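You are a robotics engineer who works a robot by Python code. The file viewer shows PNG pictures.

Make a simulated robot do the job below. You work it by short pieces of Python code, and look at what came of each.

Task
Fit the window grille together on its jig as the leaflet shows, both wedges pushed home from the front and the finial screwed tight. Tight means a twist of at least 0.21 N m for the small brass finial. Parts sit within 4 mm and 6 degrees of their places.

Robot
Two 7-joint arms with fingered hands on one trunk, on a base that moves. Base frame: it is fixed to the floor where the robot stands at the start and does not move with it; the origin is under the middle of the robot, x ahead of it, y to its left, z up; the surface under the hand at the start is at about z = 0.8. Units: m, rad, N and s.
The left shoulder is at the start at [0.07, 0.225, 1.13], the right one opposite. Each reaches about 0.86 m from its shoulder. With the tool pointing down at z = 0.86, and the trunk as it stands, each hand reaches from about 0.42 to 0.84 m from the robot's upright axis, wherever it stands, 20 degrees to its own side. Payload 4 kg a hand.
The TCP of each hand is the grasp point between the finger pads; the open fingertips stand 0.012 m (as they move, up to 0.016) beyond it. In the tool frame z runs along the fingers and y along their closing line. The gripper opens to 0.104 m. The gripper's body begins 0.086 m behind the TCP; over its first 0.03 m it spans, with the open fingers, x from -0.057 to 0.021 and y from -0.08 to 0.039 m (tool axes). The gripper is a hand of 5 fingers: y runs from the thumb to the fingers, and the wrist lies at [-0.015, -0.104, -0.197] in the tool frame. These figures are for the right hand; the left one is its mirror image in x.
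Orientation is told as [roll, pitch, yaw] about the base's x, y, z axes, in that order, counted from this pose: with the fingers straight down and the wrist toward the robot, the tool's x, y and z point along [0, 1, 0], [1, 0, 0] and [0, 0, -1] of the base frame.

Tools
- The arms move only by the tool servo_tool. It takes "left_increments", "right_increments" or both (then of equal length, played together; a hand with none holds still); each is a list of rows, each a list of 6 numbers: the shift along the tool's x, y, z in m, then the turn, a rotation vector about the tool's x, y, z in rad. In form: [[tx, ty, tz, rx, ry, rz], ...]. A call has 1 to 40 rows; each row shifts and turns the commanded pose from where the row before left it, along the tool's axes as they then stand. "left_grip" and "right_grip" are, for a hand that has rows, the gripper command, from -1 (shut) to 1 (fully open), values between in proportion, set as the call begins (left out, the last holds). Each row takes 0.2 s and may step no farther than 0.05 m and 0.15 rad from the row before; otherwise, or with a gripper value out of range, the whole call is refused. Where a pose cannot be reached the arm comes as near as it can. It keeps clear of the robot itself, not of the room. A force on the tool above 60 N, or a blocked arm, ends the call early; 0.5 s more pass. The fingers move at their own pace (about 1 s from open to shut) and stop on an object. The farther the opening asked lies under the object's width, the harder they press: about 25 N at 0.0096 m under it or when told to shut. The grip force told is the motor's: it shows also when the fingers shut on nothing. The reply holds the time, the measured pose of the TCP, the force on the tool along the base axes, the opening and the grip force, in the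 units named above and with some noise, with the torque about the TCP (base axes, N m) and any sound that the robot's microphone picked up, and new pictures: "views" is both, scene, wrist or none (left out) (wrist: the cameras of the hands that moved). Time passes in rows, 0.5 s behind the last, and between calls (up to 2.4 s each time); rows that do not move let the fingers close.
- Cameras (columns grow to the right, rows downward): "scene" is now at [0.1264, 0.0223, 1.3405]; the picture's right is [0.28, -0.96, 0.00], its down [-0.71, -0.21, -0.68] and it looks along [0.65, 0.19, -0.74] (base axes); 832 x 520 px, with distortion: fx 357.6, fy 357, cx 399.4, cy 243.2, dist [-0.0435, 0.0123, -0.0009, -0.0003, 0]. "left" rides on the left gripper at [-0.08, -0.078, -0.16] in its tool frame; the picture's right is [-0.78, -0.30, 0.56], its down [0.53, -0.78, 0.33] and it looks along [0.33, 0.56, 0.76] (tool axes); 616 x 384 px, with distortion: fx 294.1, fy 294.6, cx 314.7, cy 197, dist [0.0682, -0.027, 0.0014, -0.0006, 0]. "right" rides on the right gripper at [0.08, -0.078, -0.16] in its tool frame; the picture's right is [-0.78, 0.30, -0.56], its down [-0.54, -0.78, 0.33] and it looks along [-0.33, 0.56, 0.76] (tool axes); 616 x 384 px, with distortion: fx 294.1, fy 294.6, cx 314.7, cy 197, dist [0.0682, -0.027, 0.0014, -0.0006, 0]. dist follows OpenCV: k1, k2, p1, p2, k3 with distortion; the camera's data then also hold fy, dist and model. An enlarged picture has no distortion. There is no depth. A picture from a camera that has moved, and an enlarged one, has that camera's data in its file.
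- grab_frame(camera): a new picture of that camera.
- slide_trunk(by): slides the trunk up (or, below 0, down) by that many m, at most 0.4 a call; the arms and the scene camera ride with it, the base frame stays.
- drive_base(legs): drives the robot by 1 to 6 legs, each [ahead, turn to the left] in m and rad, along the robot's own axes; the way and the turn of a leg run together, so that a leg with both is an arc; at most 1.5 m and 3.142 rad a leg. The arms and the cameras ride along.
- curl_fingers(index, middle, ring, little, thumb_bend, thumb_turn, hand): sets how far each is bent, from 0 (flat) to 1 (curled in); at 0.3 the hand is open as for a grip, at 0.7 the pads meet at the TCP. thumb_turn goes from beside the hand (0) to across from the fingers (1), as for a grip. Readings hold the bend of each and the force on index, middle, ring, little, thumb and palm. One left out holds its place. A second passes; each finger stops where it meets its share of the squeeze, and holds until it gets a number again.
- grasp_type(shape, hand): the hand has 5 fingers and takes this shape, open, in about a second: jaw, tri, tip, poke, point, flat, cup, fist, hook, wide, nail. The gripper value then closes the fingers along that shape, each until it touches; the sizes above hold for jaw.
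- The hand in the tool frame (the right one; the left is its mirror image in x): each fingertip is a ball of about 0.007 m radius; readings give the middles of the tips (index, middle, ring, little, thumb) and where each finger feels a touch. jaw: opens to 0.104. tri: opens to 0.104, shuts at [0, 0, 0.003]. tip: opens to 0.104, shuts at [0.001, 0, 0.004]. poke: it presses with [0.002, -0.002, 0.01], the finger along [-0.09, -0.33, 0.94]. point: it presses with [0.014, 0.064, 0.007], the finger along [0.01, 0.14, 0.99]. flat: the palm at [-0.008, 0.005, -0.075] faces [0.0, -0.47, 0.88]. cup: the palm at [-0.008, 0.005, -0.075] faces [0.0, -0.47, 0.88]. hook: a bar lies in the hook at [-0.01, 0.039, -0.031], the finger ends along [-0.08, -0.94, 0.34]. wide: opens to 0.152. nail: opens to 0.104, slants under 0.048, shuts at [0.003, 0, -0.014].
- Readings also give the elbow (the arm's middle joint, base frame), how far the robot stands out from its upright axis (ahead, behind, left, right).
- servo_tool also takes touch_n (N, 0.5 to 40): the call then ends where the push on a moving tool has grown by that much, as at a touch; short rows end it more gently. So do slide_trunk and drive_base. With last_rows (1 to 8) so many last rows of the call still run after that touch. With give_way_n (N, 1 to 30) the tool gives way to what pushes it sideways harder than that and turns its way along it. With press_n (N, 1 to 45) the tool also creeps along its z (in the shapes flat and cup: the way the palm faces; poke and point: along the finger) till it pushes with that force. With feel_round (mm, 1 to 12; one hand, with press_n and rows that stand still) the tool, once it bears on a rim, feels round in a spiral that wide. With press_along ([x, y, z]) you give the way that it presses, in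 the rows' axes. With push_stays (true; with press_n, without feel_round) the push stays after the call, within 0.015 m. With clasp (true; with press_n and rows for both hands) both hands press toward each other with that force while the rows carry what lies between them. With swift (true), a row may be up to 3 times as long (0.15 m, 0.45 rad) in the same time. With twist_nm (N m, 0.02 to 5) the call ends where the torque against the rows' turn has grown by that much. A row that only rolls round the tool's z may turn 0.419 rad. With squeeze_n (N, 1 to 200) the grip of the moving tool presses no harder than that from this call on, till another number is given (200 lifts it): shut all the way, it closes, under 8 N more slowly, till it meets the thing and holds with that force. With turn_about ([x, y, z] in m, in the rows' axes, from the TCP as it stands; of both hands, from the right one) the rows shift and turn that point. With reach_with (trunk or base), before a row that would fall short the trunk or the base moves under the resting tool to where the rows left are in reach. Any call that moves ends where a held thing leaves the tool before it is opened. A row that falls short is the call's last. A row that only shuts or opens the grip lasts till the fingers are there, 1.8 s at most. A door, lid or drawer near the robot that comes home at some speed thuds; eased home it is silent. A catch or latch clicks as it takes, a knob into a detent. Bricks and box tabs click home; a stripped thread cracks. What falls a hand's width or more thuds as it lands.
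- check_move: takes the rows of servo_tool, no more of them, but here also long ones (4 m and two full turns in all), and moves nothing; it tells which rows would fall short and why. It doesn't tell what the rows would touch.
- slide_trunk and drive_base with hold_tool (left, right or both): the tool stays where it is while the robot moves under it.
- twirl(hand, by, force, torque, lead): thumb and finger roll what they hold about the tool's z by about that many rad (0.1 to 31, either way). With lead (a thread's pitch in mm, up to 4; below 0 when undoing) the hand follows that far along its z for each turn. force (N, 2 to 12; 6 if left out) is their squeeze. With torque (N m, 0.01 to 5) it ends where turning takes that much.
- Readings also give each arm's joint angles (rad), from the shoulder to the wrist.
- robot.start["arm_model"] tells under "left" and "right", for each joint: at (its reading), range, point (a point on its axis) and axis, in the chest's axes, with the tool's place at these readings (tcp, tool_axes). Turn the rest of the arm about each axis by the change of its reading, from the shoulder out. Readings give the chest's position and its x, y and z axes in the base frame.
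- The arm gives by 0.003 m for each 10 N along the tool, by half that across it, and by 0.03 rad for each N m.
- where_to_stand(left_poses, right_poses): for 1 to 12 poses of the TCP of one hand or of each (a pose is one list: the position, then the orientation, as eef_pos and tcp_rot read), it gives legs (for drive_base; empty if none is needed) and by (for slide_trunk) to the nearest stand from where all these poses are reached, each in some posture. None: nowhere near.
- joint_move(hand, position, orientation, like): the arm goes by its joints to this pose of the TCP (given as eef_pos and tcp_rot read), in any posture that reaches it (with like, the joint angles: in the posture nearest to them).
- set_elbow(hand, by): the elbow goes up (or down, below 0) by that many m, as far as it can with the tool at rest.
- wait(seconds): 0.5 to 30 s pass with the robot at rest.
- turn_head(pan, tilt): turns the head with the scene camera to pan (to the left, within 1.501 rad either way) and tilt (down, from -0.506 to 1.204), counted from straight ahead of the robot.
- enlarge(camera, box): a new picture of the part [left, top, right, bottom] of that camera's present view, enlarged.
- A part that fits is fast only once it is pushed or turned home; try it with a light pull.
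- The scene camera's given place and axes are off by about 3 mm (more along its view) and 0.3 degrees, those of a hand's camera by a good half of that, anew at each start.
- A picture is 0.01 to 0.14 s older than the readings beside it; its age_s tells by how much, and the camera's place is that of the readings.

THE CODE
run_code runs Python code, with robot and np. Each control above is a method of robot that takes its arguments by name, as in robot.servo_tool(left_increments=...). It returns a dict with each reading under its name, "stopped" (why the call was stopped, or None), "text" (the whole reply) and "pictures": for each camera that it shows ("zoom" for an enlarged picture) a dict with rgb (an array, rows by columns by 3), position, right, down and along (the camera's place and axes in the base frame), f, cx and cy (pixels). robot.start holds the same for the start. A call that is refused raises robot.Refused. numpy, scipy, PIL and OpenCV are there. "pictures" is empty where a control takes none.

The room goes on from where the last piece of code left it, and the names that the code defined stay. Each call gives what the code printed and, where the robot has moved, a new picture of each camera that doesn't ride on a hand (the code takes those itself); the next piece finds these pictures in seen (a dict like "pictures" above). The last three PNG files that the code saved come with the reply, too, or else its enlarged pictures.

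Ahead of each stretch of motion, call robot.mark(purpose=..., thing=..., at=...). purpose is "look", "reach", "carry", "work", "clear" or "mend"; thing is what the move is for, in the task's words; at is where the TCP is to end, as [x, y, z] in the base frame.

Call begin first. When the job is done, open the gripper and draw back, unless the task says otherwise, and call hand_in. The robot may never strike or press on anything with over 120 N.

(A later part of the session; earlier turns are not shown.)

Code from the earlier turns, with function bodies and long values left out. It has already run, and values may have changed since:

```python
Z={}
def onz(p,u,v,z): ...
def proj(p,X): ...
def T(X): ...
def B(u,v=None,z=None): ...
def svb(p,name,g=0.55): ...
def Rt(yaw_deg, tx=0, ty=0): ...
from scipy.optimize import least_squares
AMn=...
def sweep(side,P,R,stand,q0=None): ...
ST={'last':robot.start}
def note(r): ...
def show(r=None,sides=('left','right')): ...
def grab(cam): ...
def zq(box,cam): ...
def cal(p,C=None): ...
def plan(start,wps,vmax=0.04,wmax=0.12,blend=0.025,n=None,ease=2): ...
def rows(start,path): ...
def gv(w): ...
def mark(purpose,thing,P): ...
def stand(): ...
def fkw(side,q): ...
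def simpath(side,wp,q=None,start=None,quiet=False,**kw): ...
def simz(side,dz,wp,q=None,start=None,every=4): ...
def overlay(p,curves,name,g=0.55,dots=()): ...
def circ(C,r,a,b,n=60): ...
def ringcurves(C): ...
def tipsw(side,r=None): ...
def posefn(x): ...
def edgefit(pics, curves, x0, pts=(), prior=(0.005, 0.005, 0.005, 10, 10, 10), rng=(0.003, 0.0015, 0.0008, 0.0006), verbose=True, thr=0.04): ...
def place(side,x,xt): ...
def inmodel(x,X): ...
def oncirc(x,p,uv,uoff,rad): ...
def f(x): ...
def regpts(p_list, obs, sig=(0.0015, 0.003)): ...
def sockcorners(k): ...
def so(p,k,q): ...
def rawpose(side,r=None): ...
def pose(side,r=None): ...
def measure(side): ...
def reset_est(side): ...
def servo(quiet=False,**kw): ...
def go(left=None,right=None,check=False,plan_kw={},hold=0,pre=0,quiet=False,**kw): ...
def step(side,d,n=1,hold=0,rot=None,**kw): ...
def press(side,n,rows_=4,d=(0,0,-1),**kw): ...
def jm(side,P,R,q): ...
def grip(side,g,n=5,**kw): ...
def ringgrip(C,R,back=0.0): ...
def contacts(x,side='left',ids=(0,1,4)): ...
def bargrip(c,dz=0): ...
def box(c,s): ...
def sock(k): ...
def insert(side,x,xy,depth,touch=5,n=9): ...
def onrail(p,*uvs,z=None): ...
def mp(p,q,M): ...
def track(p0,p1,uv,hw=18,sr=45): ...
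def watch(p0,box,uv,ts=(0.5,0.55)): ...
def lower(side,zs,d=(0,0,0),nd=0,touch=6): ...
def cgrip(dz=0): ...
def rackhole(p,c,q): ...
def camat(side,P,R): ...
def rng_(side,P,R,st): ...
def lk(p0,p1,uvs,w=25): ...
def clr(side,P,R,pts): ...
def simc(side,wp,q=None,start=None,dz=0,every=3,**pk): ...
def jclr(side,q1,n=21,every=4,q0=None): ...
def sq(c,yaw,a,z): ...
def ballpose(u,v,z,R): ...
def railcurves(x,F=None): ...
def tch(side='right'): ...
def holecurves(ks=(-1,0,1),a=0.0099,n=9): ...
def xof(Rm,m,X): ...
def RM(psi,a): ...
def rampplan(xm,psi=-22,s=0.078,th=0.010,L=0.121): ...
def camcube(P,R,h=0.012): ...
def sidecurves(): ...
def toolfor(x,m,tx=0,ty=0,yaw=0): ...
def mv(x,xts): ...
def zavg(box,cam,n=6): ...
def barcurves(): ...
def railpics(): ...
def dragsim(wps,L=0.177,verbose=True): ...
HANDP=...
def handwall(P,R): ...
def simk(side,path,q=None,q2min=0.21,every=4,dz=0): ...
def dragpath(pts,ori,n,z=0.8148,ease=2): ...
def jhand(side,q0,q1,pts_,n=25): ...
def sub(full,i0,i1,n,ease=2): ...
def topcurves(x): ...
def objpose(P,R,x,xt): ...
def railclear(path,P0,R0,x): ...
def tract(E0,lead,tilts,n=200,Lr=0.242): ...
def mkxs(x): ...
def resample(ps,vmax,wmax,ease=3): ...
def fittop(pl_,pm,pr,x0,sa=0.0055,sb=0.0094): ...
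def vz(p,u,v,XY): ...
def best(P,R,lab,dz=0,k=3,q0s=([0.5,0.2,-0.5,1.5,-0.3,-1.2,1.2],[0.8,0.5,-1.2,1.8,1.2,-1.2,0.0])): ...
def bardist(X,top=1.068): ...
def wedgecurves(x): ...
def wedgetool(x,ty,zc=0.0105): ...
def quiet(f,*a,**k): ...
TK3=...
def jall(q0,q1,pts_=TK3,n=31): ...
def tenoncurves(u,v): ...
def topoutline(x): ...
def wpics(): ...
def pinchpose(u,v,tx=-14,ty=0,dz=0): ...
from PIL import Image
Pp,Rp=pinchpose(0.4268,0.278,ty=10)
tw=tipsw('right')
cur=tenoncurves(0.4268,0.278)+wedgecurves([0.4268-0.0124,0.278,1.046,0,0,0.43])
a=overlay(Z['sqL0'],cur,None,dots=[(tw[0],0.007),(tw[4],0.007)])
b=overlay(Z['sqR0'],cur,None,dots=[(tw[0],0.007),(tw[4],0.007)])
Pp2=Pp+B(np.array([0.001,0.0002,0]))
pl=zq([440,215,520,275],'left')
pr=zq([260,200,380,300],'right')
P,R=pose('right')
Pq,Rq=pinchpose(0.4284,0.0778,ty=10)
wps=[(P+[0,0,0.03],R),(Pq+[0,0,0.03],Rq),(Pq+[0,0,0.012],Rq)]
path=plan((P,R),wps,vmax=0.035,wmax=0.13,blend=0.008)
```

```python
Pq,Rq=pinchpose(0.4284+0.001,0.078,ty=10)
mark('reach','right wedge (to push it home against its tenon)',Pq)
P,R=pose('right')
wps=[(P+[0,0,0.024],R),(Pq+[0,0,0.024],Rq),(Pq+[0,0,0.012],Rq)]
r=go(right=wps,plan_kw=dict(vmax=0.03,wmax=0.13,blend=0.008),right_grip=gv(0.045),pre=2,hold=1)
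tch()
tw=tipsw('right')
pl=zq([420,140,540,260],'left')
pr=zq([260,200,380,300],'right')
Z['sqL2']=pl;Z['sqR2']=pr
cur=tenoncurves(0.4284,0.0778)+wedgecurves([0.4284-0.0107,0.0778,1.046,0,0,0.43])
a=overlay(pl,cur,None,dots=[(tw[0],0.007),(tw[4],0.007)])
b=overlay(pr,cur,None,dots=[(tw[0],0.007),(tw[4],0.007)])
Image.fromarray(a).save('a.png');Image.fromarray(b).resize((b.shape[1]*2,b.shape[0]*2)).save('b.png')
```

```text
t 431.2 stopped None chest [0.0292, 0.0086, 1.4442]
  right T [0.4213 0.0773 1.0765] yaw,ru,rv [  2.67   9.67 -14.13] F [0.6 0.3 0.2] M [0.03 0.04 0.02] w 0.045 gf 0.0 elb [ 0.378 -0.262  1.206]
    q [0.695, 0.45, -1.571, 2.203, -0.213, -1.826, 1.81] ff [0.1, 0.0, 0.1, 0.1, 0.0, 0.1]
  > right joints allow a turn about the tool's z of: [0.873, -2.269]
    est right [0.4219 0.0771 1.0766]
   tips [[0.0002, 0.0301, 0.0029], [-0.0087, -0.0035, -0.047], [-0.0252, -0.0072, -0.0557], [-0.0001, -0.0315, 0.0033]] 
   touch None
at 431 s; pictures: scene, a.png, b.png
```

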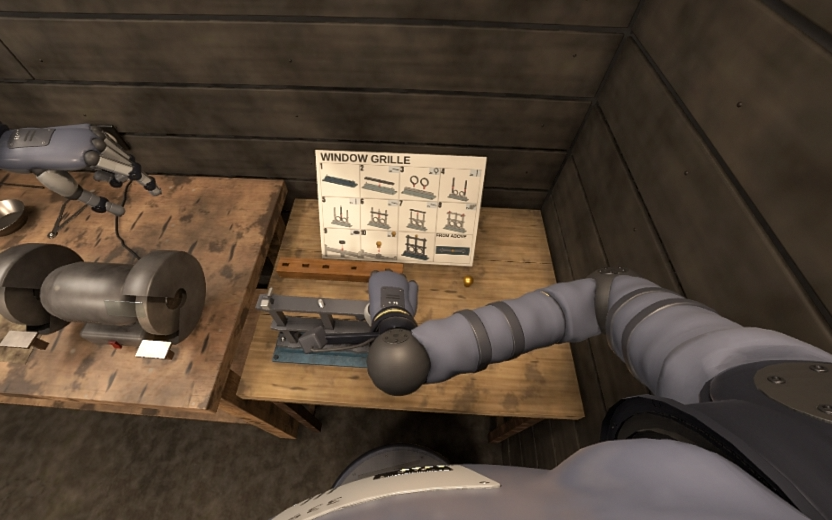

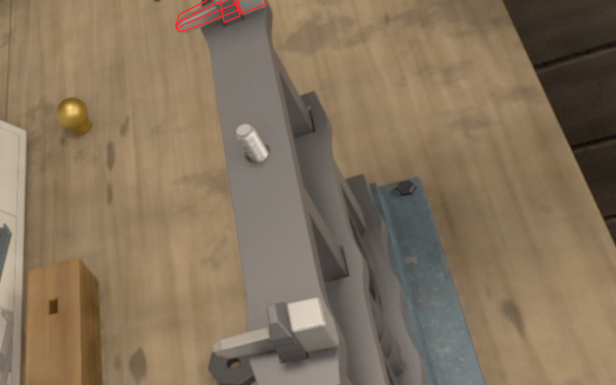

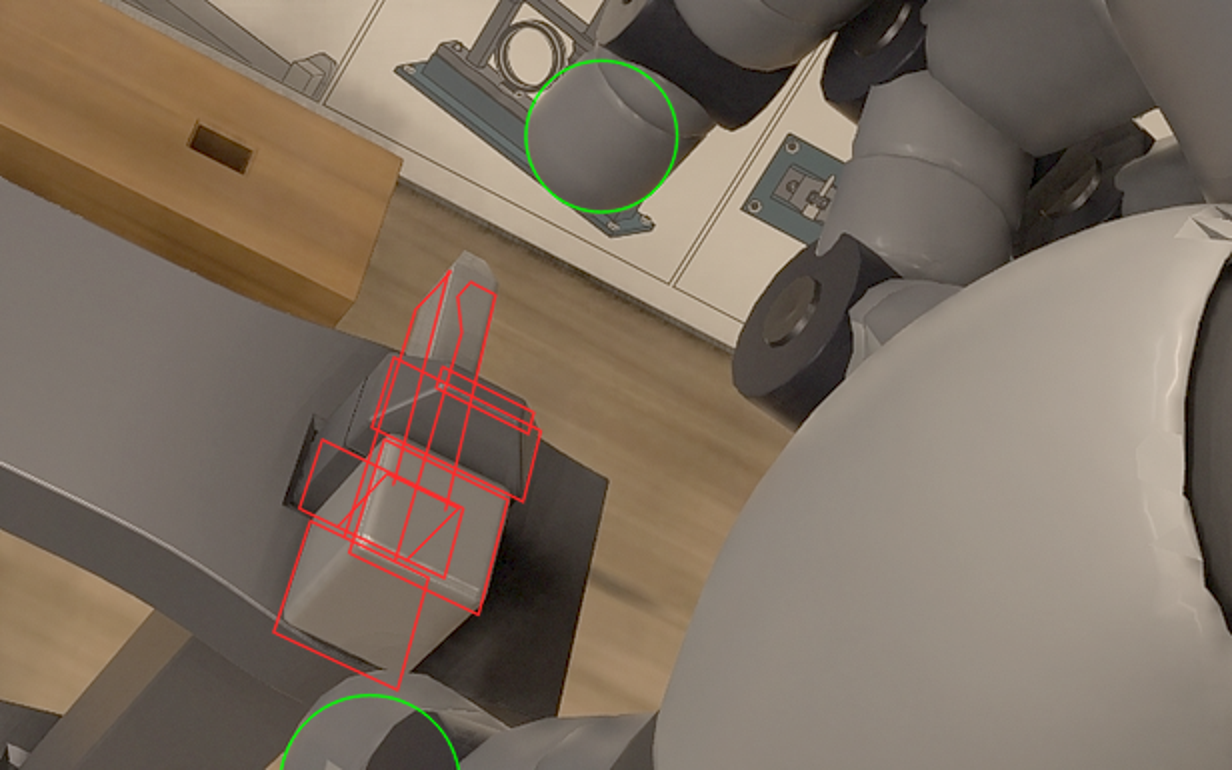

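```python
Pq2=Pq+B(np.array([0.0005,0.0002,-0.0006]))
r=go(right=[(Pq2,Rq)],plan_kw=dict(vmax=0.008,wmax=0.1,ease=1),touch_n=5)
mark('work','right wedge (push home)',Pq2)
r=grip('right',-1,n=3,squeeze_n=12)
tch()
pl=zq([440,110,510,170],'left');svb(pl,'a.png')
pr=zq([260,200,380,300],'right');svb(pr,'b.png')
Z['sqL3']=pl;Z['sqR3']=pr
print(T(tipsw('right')[0]),T(tipsw('right')[4]))
```

```text
t 432.2 stopped None chest [0.0291, 0.0084, 1.4442]
  right T [0.4231 0.0775 1.0632] yaw,ru,rv [  2.62   9.57 -14.01] F [-0.1 -0.7 -0.4] M [-0.01 -0.01 -0.02] w 0.045 gf 0.1 elb [ 0.381 -0.265  1.207]
    q [0.679, 0.454, -1.58, 2.171, -0.229, -1.792, 1.822] ff [0.0, 0.0, 0.0, 0.0, 0.0, 0.1]
  > right joints allow a turn about the tool's z of: [0.873, -2.269]
    est right [0.4229 0.0771 1.0635]
t 437.8 stopped None chest [0.0293, 0.0082, 1.4442]
  right T [0.4234 0.0772 1.063 ] yaw,ru,rv [  2.62   9.57 -14.01] F [ 0.2 -1.1 -0.3] M [ 0.03 -0.01  0.02] w 0.0143 gf 12.2 elb [ 0.381 -0.265  1.207]
    q [0.679, 0.456, -1.58, 2.171, -0.229, -1.792, 1.822] ff [10.9, 0.0, 0.0, 0.0, 10.4, 0.0]
  > right joints allow a turn about the tool's z of: [0.873, -2.269]
    est right [0.4229 0.0771 1.0635]
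   tips [[0.0021, 0.0117, 0.0041], [-0.0078, -0.003, -0.0596], [-0.0248, -0.0047, -0.0655], [0.0012, -0.0186, 0.0035]] 
   touch [[0.0023, 0.0079, 0.0048], None, None, None, [0.0016, -0.0135, 0.0036]]
[0.4356 0.08   1.0622] [0.4061 0.0789 1.0554]
at 439 s; pictures: scene, a.png, b.png
```

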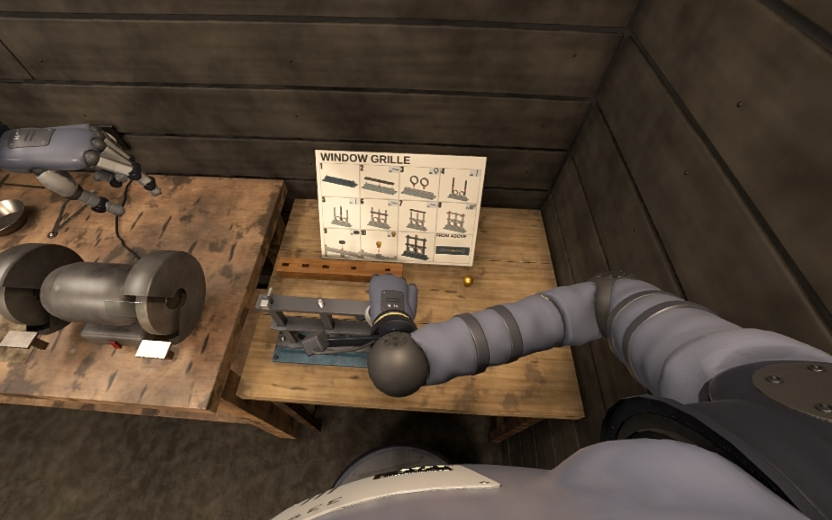

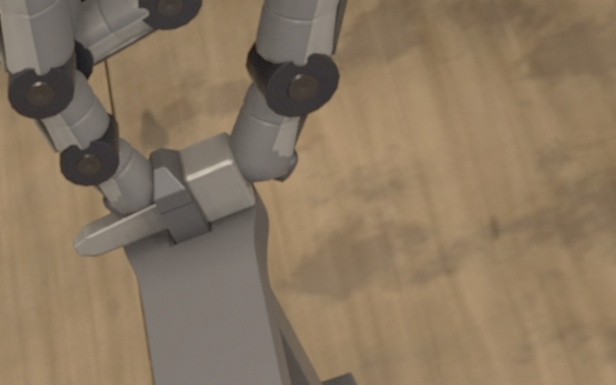

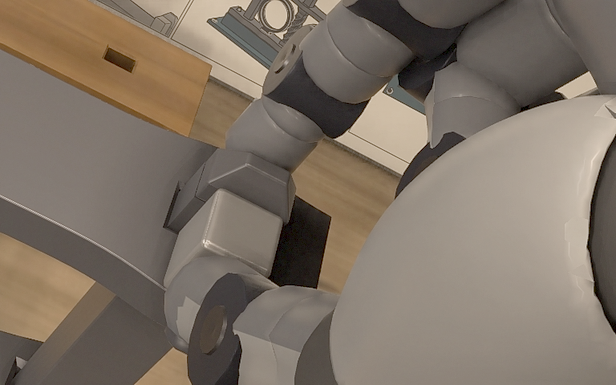

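```python
pl=grab('left');ps=grab('scene')
W0=B(0.520,0.138,0.806)
ul=proj(cal(pl),W0);us=proj(cal(ps),W0);print(ul,us)
zl=zq([int(ul[0]-32),int(ul[1]-20),int(ul[0]+32),int(ul[1]+20)],'left');svb(zl,'a.png')
zs=zq([int(us[0]-40),int(us[1]-25),int(us[0]+40),int(us[1]+25)],'scene');svb(zs,'b.png')
Z['waL']=zl;Z['waS']=zs
svb(Z['w2'],'c.png');print(Z['w1']['cam'],Z['w2']['cam'])
```

```text
[455.17   252.5821] [360.6228 314.0869]
right right
at 442 s; pictures: a.png, b.png, c.png
```

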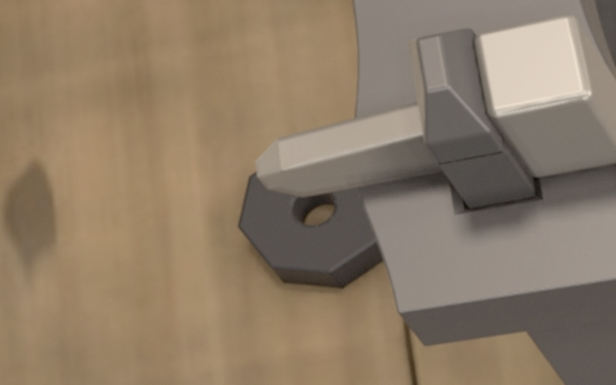

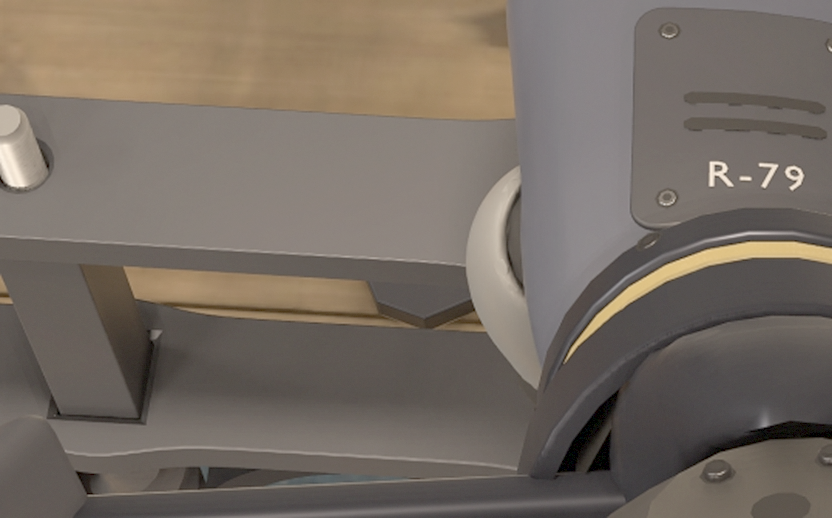

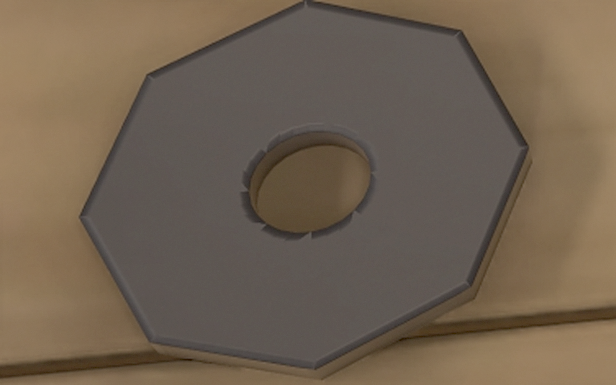

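```python
Image.fromarray((255*(Z['waL']['rgb']/255.)**0.5).astype(np.uint8)[140:320,200:420]).resize((1100,900),Image.BICUBIC).save('a.png')
Image.fromarray((255*(Z['waS']['rgb']/255.)**0.5).astype(np.uint8)[250:350,340:500]).resize((960,600),Image.BICUBIC).save('b.png')
for (x,y) in [(251,177),(239,226),(277,270),(332,273),(313,209)]: print(T(onz(cal(Z['waL']),x,y,0.8105)))
for (x,y) in [(378,303),(425,318),(470,298)]: print(T(onz(cal(Z['waS']),x,y,0.8105)))
```

```text
[0.5319 0.1316 0.8105]
[0.5357 0.1435 0.8105]
[0.5286 0.156  0.8105]
[0.5171 0.1589 0.8105]
[0.5194 0.1425 0.8105]
[0.5069 0.1482 0.8105]
[0.5038 0.1363 0.8105]
[0.5097 0.126  0.8105]
at 442 s; pictures: a.png, b.png
```

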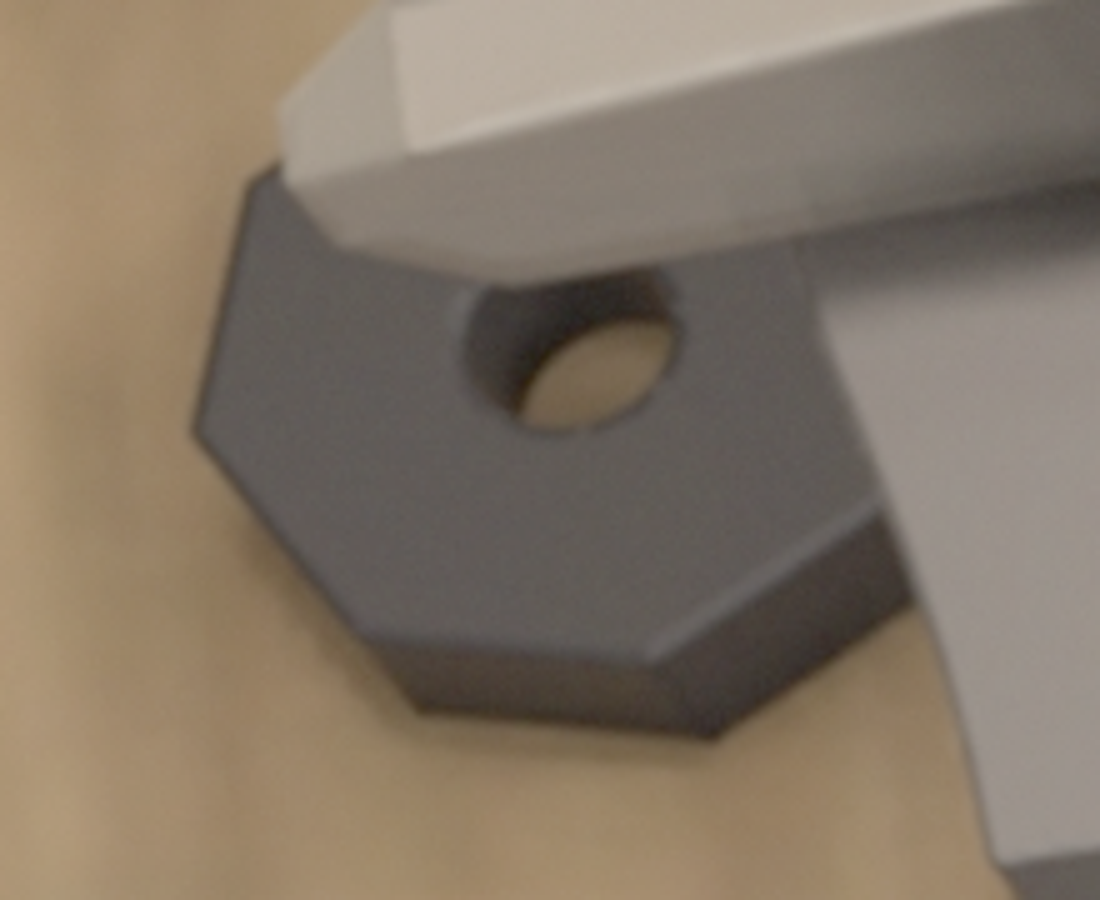

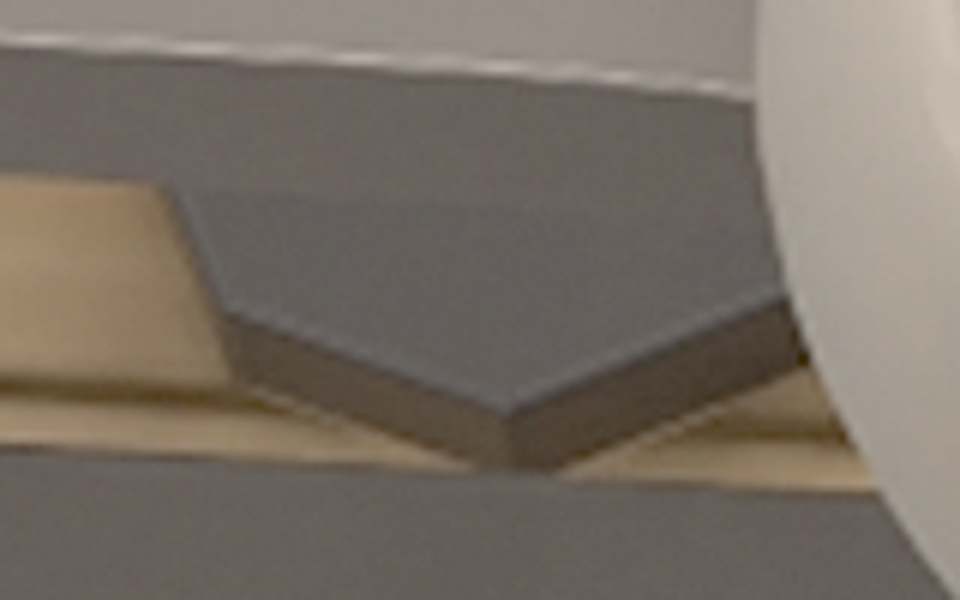

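```python
def octv(x,k,top):
    a=np.radians(x[2]+45*k);return B(x[0]+x[3]*np.cos(a),x[1]+x[3]*np.sin(a),0.8012+(x[4] if top else 0))
obsL=[(-1,1,249.6,177),(0,1,238.8,226.4),(1,1,273,268),(2,1,331,272.4),(1,0,284,282.8),(2,0,343.2,288.2)]
obsS=[(3,1,376.7,301.3),(4,1,425,319.2),(3,0,379.2,314.2)]
def fo(x):
    o=[]
    for k,t,a,b in obsL: o+=list(proj(cal(Z['waL']),octv(x,k,t))-[a-0.4,b-0.4])
    for k,t,a,b in obsS: o+=list(proj(cal(Z['waS']),octv(x,k,t)+B(np.array([x[5],x[6],0])))-[a-0.4,b-0.4])
    return np.array(o)
s=least_squares(fo,[0.52,0.14,10,0.016,0.009,0,0],x_scale=[1e-3,1e-3,1,1e-3,1e-3,1e-3,1e-3]);print(s.x.round(4),s.fun.round(1))
WA=s.x
print('across flats',2*WA[3]*np.cos(np.pi/8))
for yaw in (75,90,105,120,135):
  for ty in (0,10,20):
    R=Rt(yaw,0,ty);P=B(0.520,0.140,0.812)
    o=[]
    for q0 in ([0.5,0.2,-0.5,1.5,-0.3,-1.2,1.2],[0.8,0.5,-1.2,1.8,1.2,-1.2,0.0],[0.58,0.0,-1.23,1.68,0.09,-1.2,-0.1]): o+=sweep('right',P,R,list(stand()),q0=q0)
    oo=[]
    for m,q,e in o:
        p_,R_,pts=fkw('right',q);d=clr('right',P,R,pts);oo.append((min(min(d[:3])/0.03,d[3]/0.03,m/0.2),m,q,e,d))
    oo.sort(key=lambda x:-x[0])
    if oo: 
        sc,m,q,e,d=oo[0];print(yaw,ty,'sc %.2f m %.2f'%(sc,m),q.round(2),e.round(2),np.round(d,3))
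    else: print(yaw,ty,'none')
```

```text
[ 0.5196  0.1407  6.0238  0.0169  0.0073  0.0016 -0.0023] [ 0.4 -0.2  0.   1.  -1.2 -0.7  0.2  0.2  0.3 -0.2  0.3 -0.1 -0.2  0.4  0.  -0.2  0.2 -0.2]
across flats 0.03123059768659187
75 0 sc -0.70 m 0.58 [ 0.85  0.18 -1.85  0.83  1.59 -0.2  -0.47] [ 0.41 -0.17  1.22] [-0.021  0.024  0.022  0.128]
75 10 sc -0.65 m 0.52 [ 0.75  0.12 -1.52  0.61  1.95 -0.48 -1.03] [ 0.38 -0.15  1.2 ] [-0.019  0.055  0.045  0.141]
75 20 none
90 0 sc -0.62 m 0.01 [ 1.04 -0.02 -2.56  0.66  0.44  0.34  1.14] [ 0.42 -0.1   1.26] [-0.019  0.048  0.037  0.191]
90 10 none
90 20 none
105 0 sc 0.18 m 0.05 [ 0.93 -0.09 -2.52  0.33  0.13  0.68  1.2 ] [ 0.39 -0.08  1.24] [0.006 0.053 0.036 0.209]
105 10 none
105 20 none
120 0 none
120 10 none
120 20 none
135 0 none
135 10 none
135 20 none
at 442 s; pictures: none, as the robot has not moved
```

```python
print([l for l in ST['last']['text'].split('\n') if 'stands out' in l or 'trunk' in l or 'heading' in l])
def fkz(side,q,dz):
    p,R,pts=fkw(side,q);d=np.array([0,0,dz]);return p+d,R,pts+d
Q0S=([0.5,0.2,-0.5,1.5,-0.3,-1.2,1.2],[0.8,0.5,-1.2,1.8,1.2,-1.2,0.0],[0.58,0.0,-1.23,1.68,0.09,-1.2,-0.1])
def cands(P,R,dz):
    st_=list(stand());st_[3]+=dz;o=[]
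    for q0 in Q0S: o+=sweep('right',P,R,st_,q0=q0)
    oo=[]
    for m,q,e in o:
        p_,R_,pts=fkz('right',q,dz);d=clr('right',P,R,pts);oo.append((min(min(d[:3])/0.03,d[3]/0.03,m/0.2),m,q,e,d))
    oo.sort(key=lambda x:-x[0]);return oo
for dz in (-0.05,-0.1,-0.15,-0.2):
  for yaw,ty in ((73.5,20),(73.5,30),(96,10),(118.5,0),(118.5,8)):
    R=Rt(yaw,0,ty);P=B(0.520,0.140,0.812);oo=cands(P,R,dz)
    if oo: 
        sc,m,q,e,d=oo[0];print(dz,yaw,ty,'sc %.2f m %.2f'%(sc,m),q.round(2),e.round(2),np.round(d,3))
    else: print(dz,yaw,ty,'none')
print(AMn['right']['rg'])
```

```text
['trunk travel left (down, up): [-0.94, 0.0]', 'robot x, y, heading: [0.0266, 0.007, 0.548]', 'stands out: [0.59, 0.27, 0.576, 0.411]']
-0.05 73.5 20 sc 0.33 m 0.60 [ 0.75  0.2  -1.3   0.74  1.78 -0.7  -0.85] [ 0.39 -0.18  1.16] [0.01  0.074 0.068 0.116]
-0.05 73.5 30 sc 1.39 m 0.29 [ 0.78  0.02 -1.1   0.32  1.9  -0.95 -1.11] [ 0.39 -0.12  1.17] [0.042 0.088 0.063 0.174]
-0.05 96 10 sc 0.36 m 0.53 [ 0.84  0.13 -1.46  0.64  1.9  -0.8  -1.25] [ 0.4  -0.15  1.18] [0.011 0.067 0.057 0.144]
-0.05 118.5 0 sc 1.06 m 0.49 [ 0.89  0.09 -1.55  0.59  1.98 -0.89 -1.66] [ 0.41 -0.13  1.19] [0.032 0.056 0.052 0.161]
-0.05 118.5 8 none
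-0.1 73.5 20 sc 0.33 m 0.71 [ 0.76  0.31 -1.25  1.01  1.58 -0.75 -0.59] [ 0.4  -0.21  1.12] [0.01  0.074 0.076 0.081]
-0.1 73.5 30 sc 1.39 m 0.62 [ 0.74  0.22 -1.1   0.78  1.73 -0.93 -0.77] [ 0.39 -0.18  1.11] [0.042 0.088 0.087 0.109]
-0.1 96 10 sc 0.36 m 0.66 [ 0.87  0.26 -1.4   0.93  1.72 -0.83 -1.  ] [ 0.42 -0.19  1.14] [0.011 0.067 0.068 0.105]
-0.1 118.5 0 sc 1.06 m 0.62 [ 0.98  0.22 -1.62  0.89  1.94 -0.85 -1.44] [ 0.43 -0.17  1.16] [0.032 0.056 0.064 0.121]
-0.1 118.5 8 sc 1.52 m 0.50 [ 0.94  0.1  -1.45  0.65  1.88 -1.08 -1.48] [ 0.42 -0.13  1.15] [0.046 0.068 0.056 0.159]
-0.15 73.5 20 sc 0.33 m 0.77 [ 0.74  0.37 -1.13  1.21  1.42 -0.86 -0.41] [ 0.4  -0.23  1.07] [0.01  0.074 0.078 0.06 ]
-0.15 73.5 30 sc 1.39 m 0.71 [ 0.74  0.31 -1.05  1.02  1.61 -0.98 -0.57] [ 0.4  -0.21  1.06] [0.042 0.088 0.094 0.08 ]
-0.15 96 10 sc 0.36 m 0.73 [ 0.88  0.33 -1.31  1.13  1.58 -0.91 -0.82] [ 0.42 -0.21  1.1 ] [0.011 0.067 0.073 0.081]
-0.15 118.5 0 sc 1.06 m 0.71 [ 1.02  0.31 -1.54  1.09  1.81 -0.91 -1.27] [ 0.45 -0.2   1.13] [0.032 0.056 0.07  0.095]
-0.15 118.5 8 sc 1.52 m 0.61 [ 0.97  0.21 -1.4   0.9   1.78 -1.12 -1.29] [ 0.44 -0.17  1.11] [0.046 0.068 0.068 0.125]
-0.2 73.5 20 sc 0.33 m 0.80 [ 0.74  0.4  -1.03  1.35  1.33 -0.98 -0.29] [ 0.4  -0.24  1.02] [0.01  0.074 0.079 0.05 ]
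-0.2 73.5 30 sc 1.39 m 0.76 [ 0.75  0.36 -0.99  1.19  1.53 -1.05 -0.41] [ 0.4  -0.23  1.02] [0.042 0.088 0.099 0.064]
-0.2 96 10 sc 0.36 m 0.78 [ 0.9   0.38 -1.23  1.27  1.51 -1.01 -0.7 ] [ 0.43 -0.23  1.05] [0.011 0.067 0.077 0.067]
-0.2 118.5 0 sc 1.06 m 0.77 [ 1.04  0.37 -1.45  1.24  1.72 -0.99 -1.13] [ 0.45 -0.21  1.09] [0.032 0.056 0.075 0.078]
-0.2 118.5 8 sc 1.52 m 0.68 [ 1.01  0.28 -1.33  1.07  1.72 -1.18 -1.16] [ 0.44 -0.19  1.08] [0.046 0.068 0.077 0.106]
[[-1.1519  2.9671]
 [-0.4014  2.5656]
 [-2.5656  2.5656]
 [ 0.0349  2.5133]
 [-2.8623  2.8623]
 [-2.0071  2.0071]
 [-3.002   3.002 ]]
at 442 s; pictures: none, as the robot has not moved
```

```python
qL=np.array(ST['last']['left_joint angles']);p,RL,pts=fkw('left',qL)
print('left tcp',T(p),'wrist',T(pts[5]),'elbow',T(pts[3]),'z axis',T(RL[:,2]).round(2))
print('left hand low',min((p+RL@(k*[-1,1,1]))[2] for k in HANDP))
P,R=pose('right')
RW=Rt(118.5,0,0);PW=B(0.520,0.140,0.812)
wps=[(P+B(np.array([0.004,0,0.028])),R),(B(0.485,0.115,1.098),Rt(55,-7,7)),(B(0.525,0.138,1.06),RW)]
path=plan((P,R),wps,vmax=0.03,wmax=0.14,blend=0.01)
q1=simk('right',path,every=2)
TKo=np.array([[0,0.06,0.012],[0,-0.06,0.012]]);TKc=np.array([[0,0.028,0.012],[0,-0.028,0.012]])
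print([round(min(bardist(p+r_@k) for k in (TKo if i<4 else TKc)),3) for i,(p,r_) in enumerate(path)])
print([round(min(bardist(p+r_@k) for k in TK3[3:]),3) for i,(p,r_) in enumerate(path)])
path2=plan((B(0.525,0.138,0.96),RW),[(PW,RW)],vmax=0.03)
q2=simk('right',path2,q=q1,dz=-0.1,every=2)
print([round(min(bardist(p+r_@k) for k in TK3),3) for i,(p,r_) in enumerate(path2)])
```

```text
left tcp [0.4617 0.4106 1.2801] wrist [0.4198 0.5716 1.4296] elbow [0.1151 0.5486 1.3738] z axis [ 0.11 -0.32 -0.94]
left hand low 1.3243398566923412
   [0.424 0.077 1.073] cam 0.182 wrist 0.063 fore 0.177 wall 0.031 m 0.20 j6 elb [ 0.38 -0.26  1.21] [ 0.69  0.45 -1.57]
   [0.436 0.083 1.092] cam 0.190 wrist 0.077 fore 0.187 wall 0.017 m 0.27 j4 elb [ 0.4  -0.28  1.23] [ 0.76  0.51 -1.54]
   [0.452 0.094 1.094] cam 0.182 wrist 0.077 fore 0.181 wall -0.009 m 0.30 j4 elb [ 0.42 -0.3   1.26] [ 0.87  0.62 -1.54]
   [0.469 0.105 1.096] cam 0.180 wrist 0.083 fore 0.178 wall -0.024 m 0.38 j4 elb [ 0.43 -0.32  1.3 ] [ 1.    0.68 -1.56]
   [0.485 0.115 1.097] cam 0.182 wrist 0.094 fore 0.181 wall -0.022 m 0.51 j4 elb [ 0.45 -0.32  1.34] [ 1.15  0.69 -1.64]
   [0.495 0.121 1.088] cam 0.169 wrist 0.096 fore 0.181 wall -0.006 m 0.65 j4 elb [ 0.46 -0.3   1.37] [ 1.32  0.65 -1.81]
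   [0.505 0.127 1.079] cam 0.160 wrist 0.100 fore 0.184 wall 0.028 m 0.56 j3 elb [ 0.48 -0.27  1.41] [ 1.48  0.55 -2.01]
   [0.515 0.132 1.069] cam 0.156 wrist 0.105 fore 0.192 wall 0.047 m 0.69 j3 elb [ 0.48 -0.25  1.38] [ 1.39  0.49 -1.88]
   [0.523 0.137 1.062] cam 0.157 wrist 0.111 fore 0.201 wall 0.072 m 0.77 j3 elb [ 0.48 -0.22  1.37] [ 1.34  0.41 -1.8 ]
   [0.525 0.138 1.06 ] cam 0.158 wrist 0.112 fore 0.203 wall 0.078 m 0.78 j3 elb [ 0.48 -0.22  1.37] [ 1.33  0.39 -1.79]
 min cam,wrist,fore,wall,margin,handwall [ 0.156  0.063  0.177 -0.025  0.186  0.376] n 18 q [ 1.33  0.39 -1.79  1.32  2.05 -0.84 -1.14]
[np.float64(0.042), np.float64(0.042), np.float64(0.037), np.float64(0.031), np.float64(0.009), np.float64(0.012), np.float64(0.021), np.float64(0.031), np.float64(0.04), np.float64(0.046), np.float64(0.05), np.float64(0.055), np.float64(0.062), np.float64(0.065), np.float64(0.065), np.float64(0.066), np.float64(0.066), np.float64(0.067)]
[np.float64(0.051), np.float64(0.067), np.float64(0.074), np.float64(0.075), np.float64(0.077), np.float64(0.083), np.float64(0.082), np.float64(0.084), np.float64(0.085), np.float64(0.083), np.float64(0.081), np.float64(0.08), np.float64(0.076), np.float64(0.073), np.float64(0.069), np.float64(0.067), np.float64(0.066), np.float64(0.065)]
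   [0.525 0.138 0.95 ] cam 0.070 wrist 0.061 fore 0.129 wall 0.080 m 0.77 j3 elb [ 0.48 -0.21  1.26] [ 1.31  0.38 -1.79]
   [0.523 0.139 0.901] cam 0.040 wrist 0.059 fore 0.100 wall 0.093 m 0.74 j2 elb [ 0.47 -0.2   1.23] [ 1.22  0.34 -1.79]
   [0.521 0.14  0.842] cam 0.033 wrist 0.057 fore 0.074 wall 0.114 m 0.66 j2 elb [ 0.45 -0.18  1.19] [ 1.1   0.26 -1.77]
   [0.52  0.14  0.812] cam 0.032 wrist 0.056 fore 0.064 wall 0.128 m 0.61 j2 elb [ 0.44 -0.17  1.17] [ 1.03  0.21 -1.75]
 min cam,wrist,fore,wall,margin,handwall [0.032 0.056 0.064 0.08  0.612 0.496] n 7 q [ 1.03  0.21 -1.75  0.89  2.08 -0.8  -1.48]
[np.float64(0.039), np.float64(0.038), np.float64(0.037), np.float64(0.036), np.float64(0.035), np.float64(0.035), np.float64(0.034)]
at 442 s; pictures: none, as the robot has not moved
```

```python
import io,contextlib
def trial(wps,q=None,start=None,dz=0,**pk):
    path=plan(start or pose('right'),wps,**pk)
    q1=simk('right',path,q=q,every=0,dz=dz)
    return path,q1
P,R=pose('right')
for mids in ([(B(0.50,0.145,1.095),Rt(15,-12,4)),(B(0.53,0.16,1.08),Rt(70,-4,0))],
             [(B(0.51,0.15,1.095),Rt(25,-12,0)),(B(0.535,0.17,1.07),Rt(75,-4,0))],
             [(B(0.515,0.15,1.09),Rt(30,-14,0))],
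             [(B(0.53,0.16,1.085),Rt(40,-14,-3))],
             ):
    wps=[(P+B(np.array([0.006,0.003,0.032])),R)]+mids+[(B(0.524,0.139,1.04),RW)]
    path,q1=trial(wps,vmax=0.03,wmax=0.14,blend=0.01)
    print('   ',[round(float(min(bardist(p+r_@k) for k in (TKo if i<3 else TKc))),3) for i,(p,r_) in enumerate(path)][:10])
```

```text
min cam,wrist,fore,wall,margin,handwall [0.137 0.063 0.155 0.031 0.171 0.376] n 20 q [ 1.23  0.38 -1.69  1.28  1.94 -0.88 -1.14]
    [0.041, 0.041, 0.03, 0.031, 0.037, 0.045, 0.048, 0.052, 0.057, 0.062]
 min cam,wrist,fore,wall,margin,handwall [0.135 0.063 0.154 0.032 0.172 0.376] n 19 q [ 1.24  0.38 -1.7   1.28  1.96 -0.88 -1.14]
    [0.041, 0.041, 0.03, 0.03, 0.039, 0.052, 0.056, 0.06, 0.064, 0.069]
 min cam,wrist,fore,wall,margin,handwall [0.128 0.063 0.145 0.018 0.175 0.376] n 18 q [ 1.33  0.37 -1.85  1.28  2.1  -0.8  -1.2 ]
    [0.041, 0.04, 0.027, 0.028, 0.039, 0.054, 0.056, 0.058, 0.06, 0.063]
 min cam,wrist,fore,wall,margin,handwall [0.126 0.063 0.141 0.027 0.175 0.376] n 18 q [ 1.31  0.37 -1.82  1.28  2.07 -0.81 -1.18]
    [0.041, 0.04, 0.027, 0.025, 0.033, 0.05, 0.068, 0.071, 0.072, 0.074]
at 442 s; pictures: none, as the robot has not moved
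```

```python
P,R=pose('right')
mark('clear','right wedge',P)
r=note(robot.grasp_type(shape='nail',hand='right'));show(r,['right']);tch()
mark('reach','washer',PW)
wps=[(P+B(np.array([0.006,0.003,0.032])),R),(B(0.51,0.15,1.095),Rt(25,-12,0)),(B(0.535,0.17,1.07),Rt(75,-4,0)),(B(0.522,0.140,1.03),RW)]
path=plan((P,R),wps,vmax=0.03,wmax=0.14,blend=0.01)
rw=rows((P,R),path)
print(robot.check_move(right_increments=rw)['text'])
r=servo(right_increments=rw,right_grip=gv(0.042))
tch()
```

```text
t 443.4 stopped None chest [0.0293, 0.0085, 1.4442]
  right T [0.4234 0.0778 1.0631] yaw,ru,rv [  2.76   9.68 -14.01] F [ 0.2 -0.3  0.1] M [-0.02 -0.    0.  ] w 0.0949 gf 0.1 elb [ 0.381 -0.265  1.207]
    q [0.679, 0.454, -1.58, 2.171, -0.229, -1.791, 1.822] ff [0.1, 0.0, 0.0, 0.1, 0.1, 0.1]
   tips [[-0.0001, 0.0518, 0.0037], [-0.0079, -0.0038, -0.0497], [-0.0246, -0.0067, -0.0564], [0.0009, -0.0565, 0.0023]] 
   touch None
every row is in reach
right fingertips at the last pose, as now bent (base frame): [[0.429, 0.311, 1.027], [0.477, 0.274, 1.078], [0.491, 0.282, 1.086], [0.5, 0.291, 1.095], [0.509, 0.228, 1.028]]
t 447.8 stopped None chest [0.0288, 0.0079, 1.4456]
  right T [0.5222 0.1392 1.03  ] yaw,ru,rv [118.22  -0.17  -0.34] F [-0.8  0.3  0.2] M [ 0.01  0.05 -0.02] w 0.0418 gf 0.0 elb [ 0.47  -0.213  1.334]
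    q [1.206, 0.38, -1.681, 1.267, 1.93, -0.873, -1.154] ff [0.0, 0.0, 0.1, 0.1, 0.0, 0.1]
  > right joints allow a turn about the tool's z of: [0.349, -1.92]
    est right [0.5226 0.1397 1.03  ]
   tips [[0.0009, 0.0282, -0.0141], [-0.0094, -0.0039, -0.0471], [-0.0254, -0.007, -0.0557], [0.0007, -0.0292, -0.0148]] 
   touch None
at 448 s; pictures: scene
```

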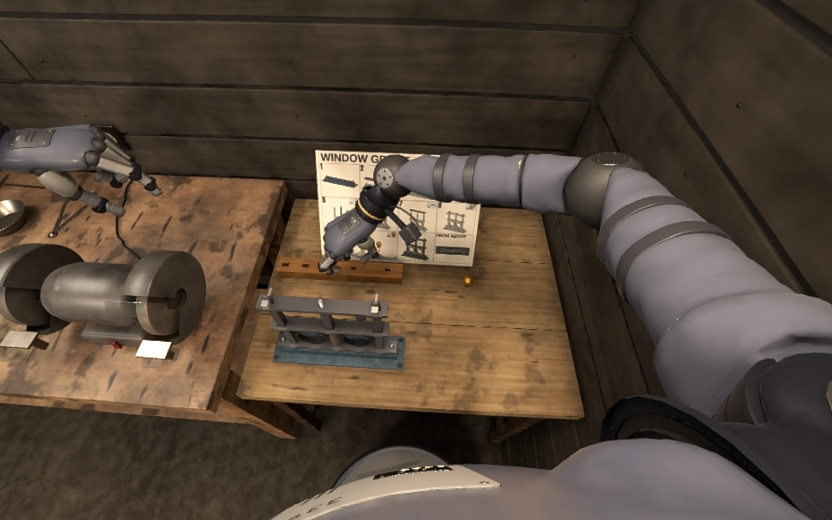

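```python
zs=zq([245,275,405,375],'scene');svb(zs,'a.png');Z['gr1']=zs
pr=grab('right');Image.fromarray((255*(pr['rgb']/255.)**0.6).astype(np.uint8)).resize((1232,768),Image.LANCZOS).save('b.png')
pl=zq([400,90,560,290],'left');svb(pl,'c.png')
PW=B(0.520,0.140,0.796)
path2=plan((B(0.5226,0.1397,0.91),RW),[(PW,RW)],vmax=0.03)
q2=simk('right',path2,dz=-0.12,every=2)
```

```text
[0.522 0.14  0.901] cam 0.039 wrist 0.058 fore 0.098 wall 0.084 m 0.77 j2 elb [ 0.47 -0.21  1.21] [ 1.19  0.36 -1.68]
   [0.521 0.14  0.853] cam 0.033 wrist 0.057 fore 0.079 wall 0.099 m 0.71 j2 elb [ 0.46 -0.2   1.18] [ 1.1   0.31 -1.68]
   [0.52  0.14  0.806] cam 0.032 wrist 0.056 fore 0.064 wall 0.119 m 0.64 j2 elb [ 0.44 -0.18  1.15] [ 1.01  0.24 -1.66]
   [0.52  0.14  0.796] cam 0.032 wrist 0.056 fore 0.063 wall 0.123 m 0.62 j2 elb [ 0.44 -0.17  1.15] [ 1.    0.22 -1.65]
 min cam,wrist,fore,wall,margin,handwall [0.032 0.056 0.063 0.084 0.621 0.498] n 6 q [ 1.    0.22 -1.65  0.89  1.97 -0.84 -1.45]
at 448 s; pictures: a.png, b.png, c.png
```

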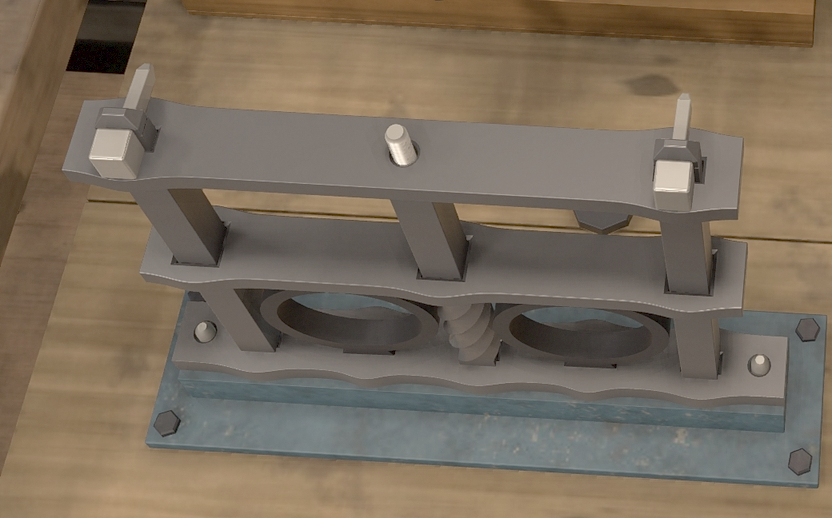

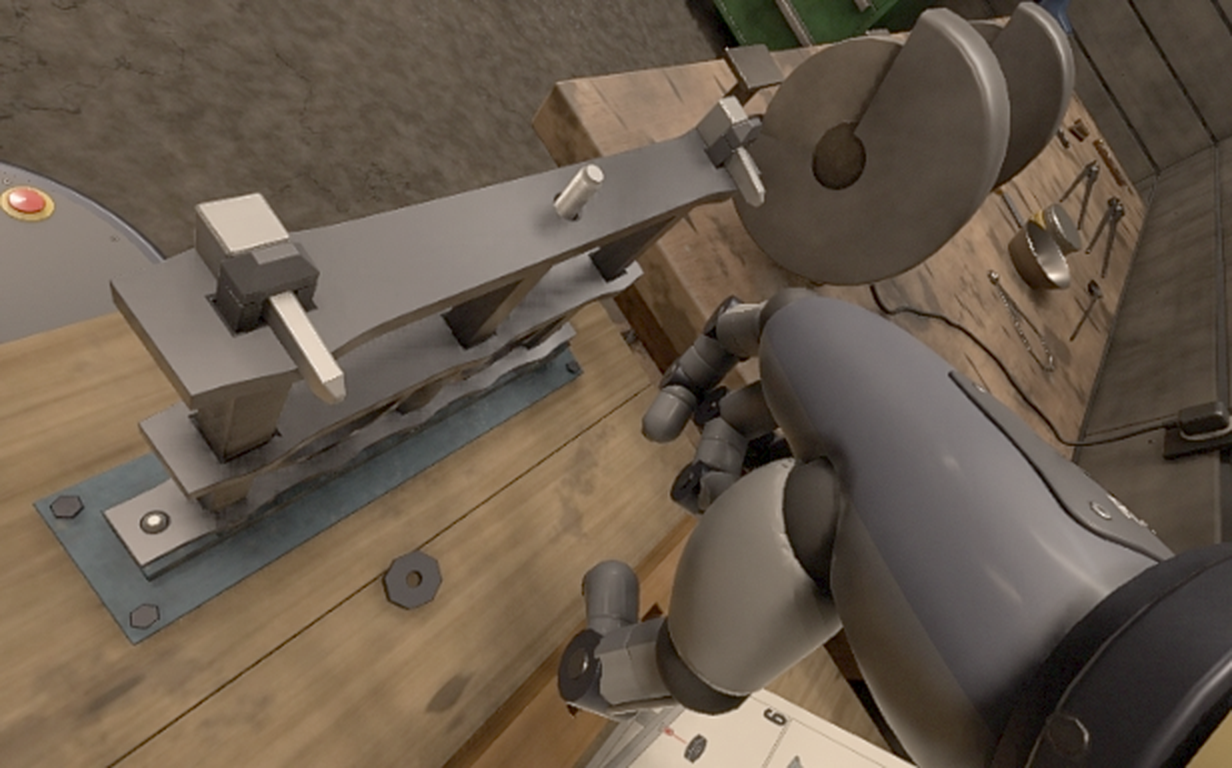

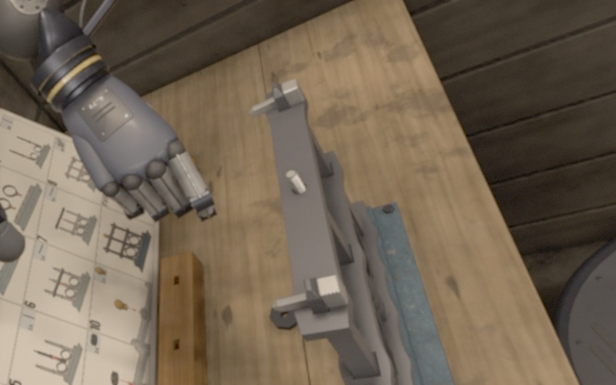

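```python
Z['studR']=zq([260,70,324,120],'right');Z['waR0']=zq([180,270,240,310],'right')
Z['studS']=zq([300,288,348,318],'scene');Z['studL']=zq([452,166,500,206],'left')
mark('reach','washer',PW)
r=note(robot.slide_trunk(by=-0.12));reset_est('right');reset_est('left');show(r)
r=go(right=[(B(0.520,0.140,0.822),RW)],plan_kw=dict(vmax=0.03),touch_n=None) if False else go(right=[(B(0.520,0.140,0.822),RW)],plan_kw=dict(vmax=0.03),hold=1)
tch()
Z['waR1']=zq([230,195,370,335],'right');svb(Z['waR1'],'a.png')
pl=grab('left');ul=proj(cal(pl),B(0.52,0.14,0.815));print(ul)
Z['waL1']=zq([int(ul[0]-40),int(ul[1]-28),int(ul[0]+40),int(ul[1]+22)],'left');svb(Z['waL1'],'b.png')
svb(Z['waR0'],'c.png')
```

```text
t 449.9 stopped None chest [0.0294, 0.0076, 1.3238]
  left T [0.4605 0.4107 1.1617] yaw,ru,rv [-70.15  -0.11 -19.94] F [1.1 0.4 0.1] M [-0.03 -0.02  0.02] w 0.0498 gf 0.1 elb [0.113 0.549 1.255]
    q [1.101, 1.052, -0.913, 1.422, 2.239, -1.41, -1.215] ff [0.0, 0.0, 0.0, 0.0, 0.0, 0.0]
  right T [0.522  0.1385 0.911 ] yaw,ru,rv [118.22  -0.17  -0.23] F [ 0.7 -0.4 -0.9] M [-0.01  0.    0.02] w 0.0418 gf 0.0 elb [ 0.468 -0.219  1.213]
    q [1.215, 0.382, -1.686, 1.274, 1.934, -0.871, -1.147] ff [0.0, 0.0, 0.0, 0.0, 0.0, 0.0]
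t 451.6 stopped None chest [0.03, 0.0085, 1.3239]
  right T [0.5208 0.1393 0.822 ] yaw,ru,rv [118.91   0.17   0.17] F [-0.5 -0.6 -0.3] M [ 0.01 -0.01  0.  ] w 0.0418 gf 0.1 elb [ 0.445 -0.184  1.16 ]
    q [1.047, 0.264, -1.665, 1.0, 1.951, -0.848, -1.365] ff [0.1, 0.0, 0.0, 0.1, 0.0, 0.0]
  > right joints allow a turn about the tool's z of: [0.349, -0.698]
    est right [0.5199 0.1397 0.8219]
   tips [[0.0009, 0.0282, -0.0141], [-0.0094, -0.0039, -0.0471], [-0.0254, -0.007, -0.0557], [0.0007, -0.0292, -0.0148]] 
   touch None
[430.1556 221.1073]
at 452 s; pictures: scene, a.png, b.png, c.png
```

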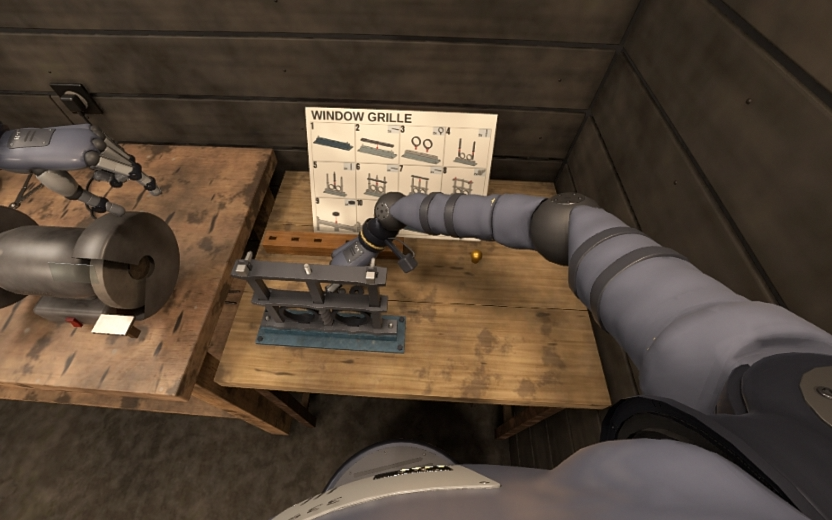

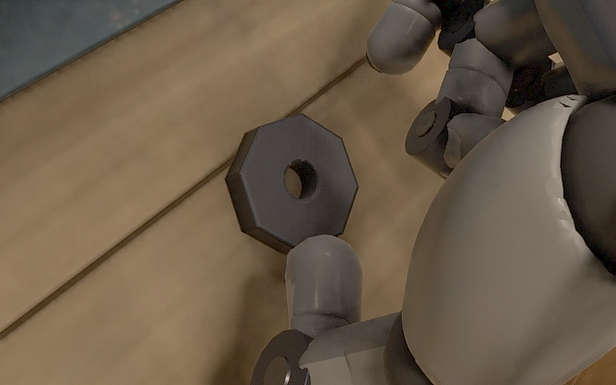

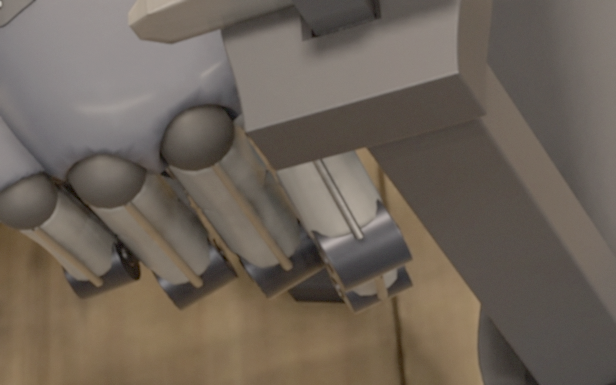

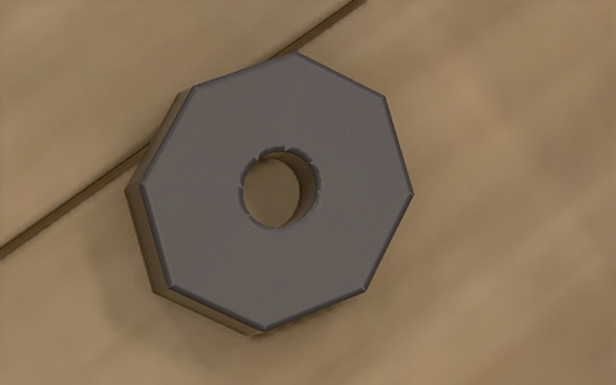

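```python
Z['waR2']=zq([270,230,322,292],'right')
im=(255*(Z['waR2']['rgb']/255.)**0.5).astype(np.uint8);print(im.shape);Image.fromarray(im).resize((im.shape[1]*2,im.shape[0]*2),Image.BICUBIC).save('a.png')
for (x,y) in [(297,51),(385,96),(413,194),(366,291),(264,331),(168,288),(140,184),(193,85)]: print(T(onz(cal(Z['waR0']),x,y,0.8085)))
```

```text
(385, 616, 3)
[0.5096 0.1496 0.8085]
[0.521  0.1556 0.8085]
[0.5334 0.1517 0.8085]
[0.5396 0.1404 0.8085]
[0.5358 0.1279 0.8085]
[0.5244 0.1216 0.8085]
[0.512  0.1255 0.8085]
[0.5057 0.1369 0.8085]
at 452 s; pictures: a.png
```

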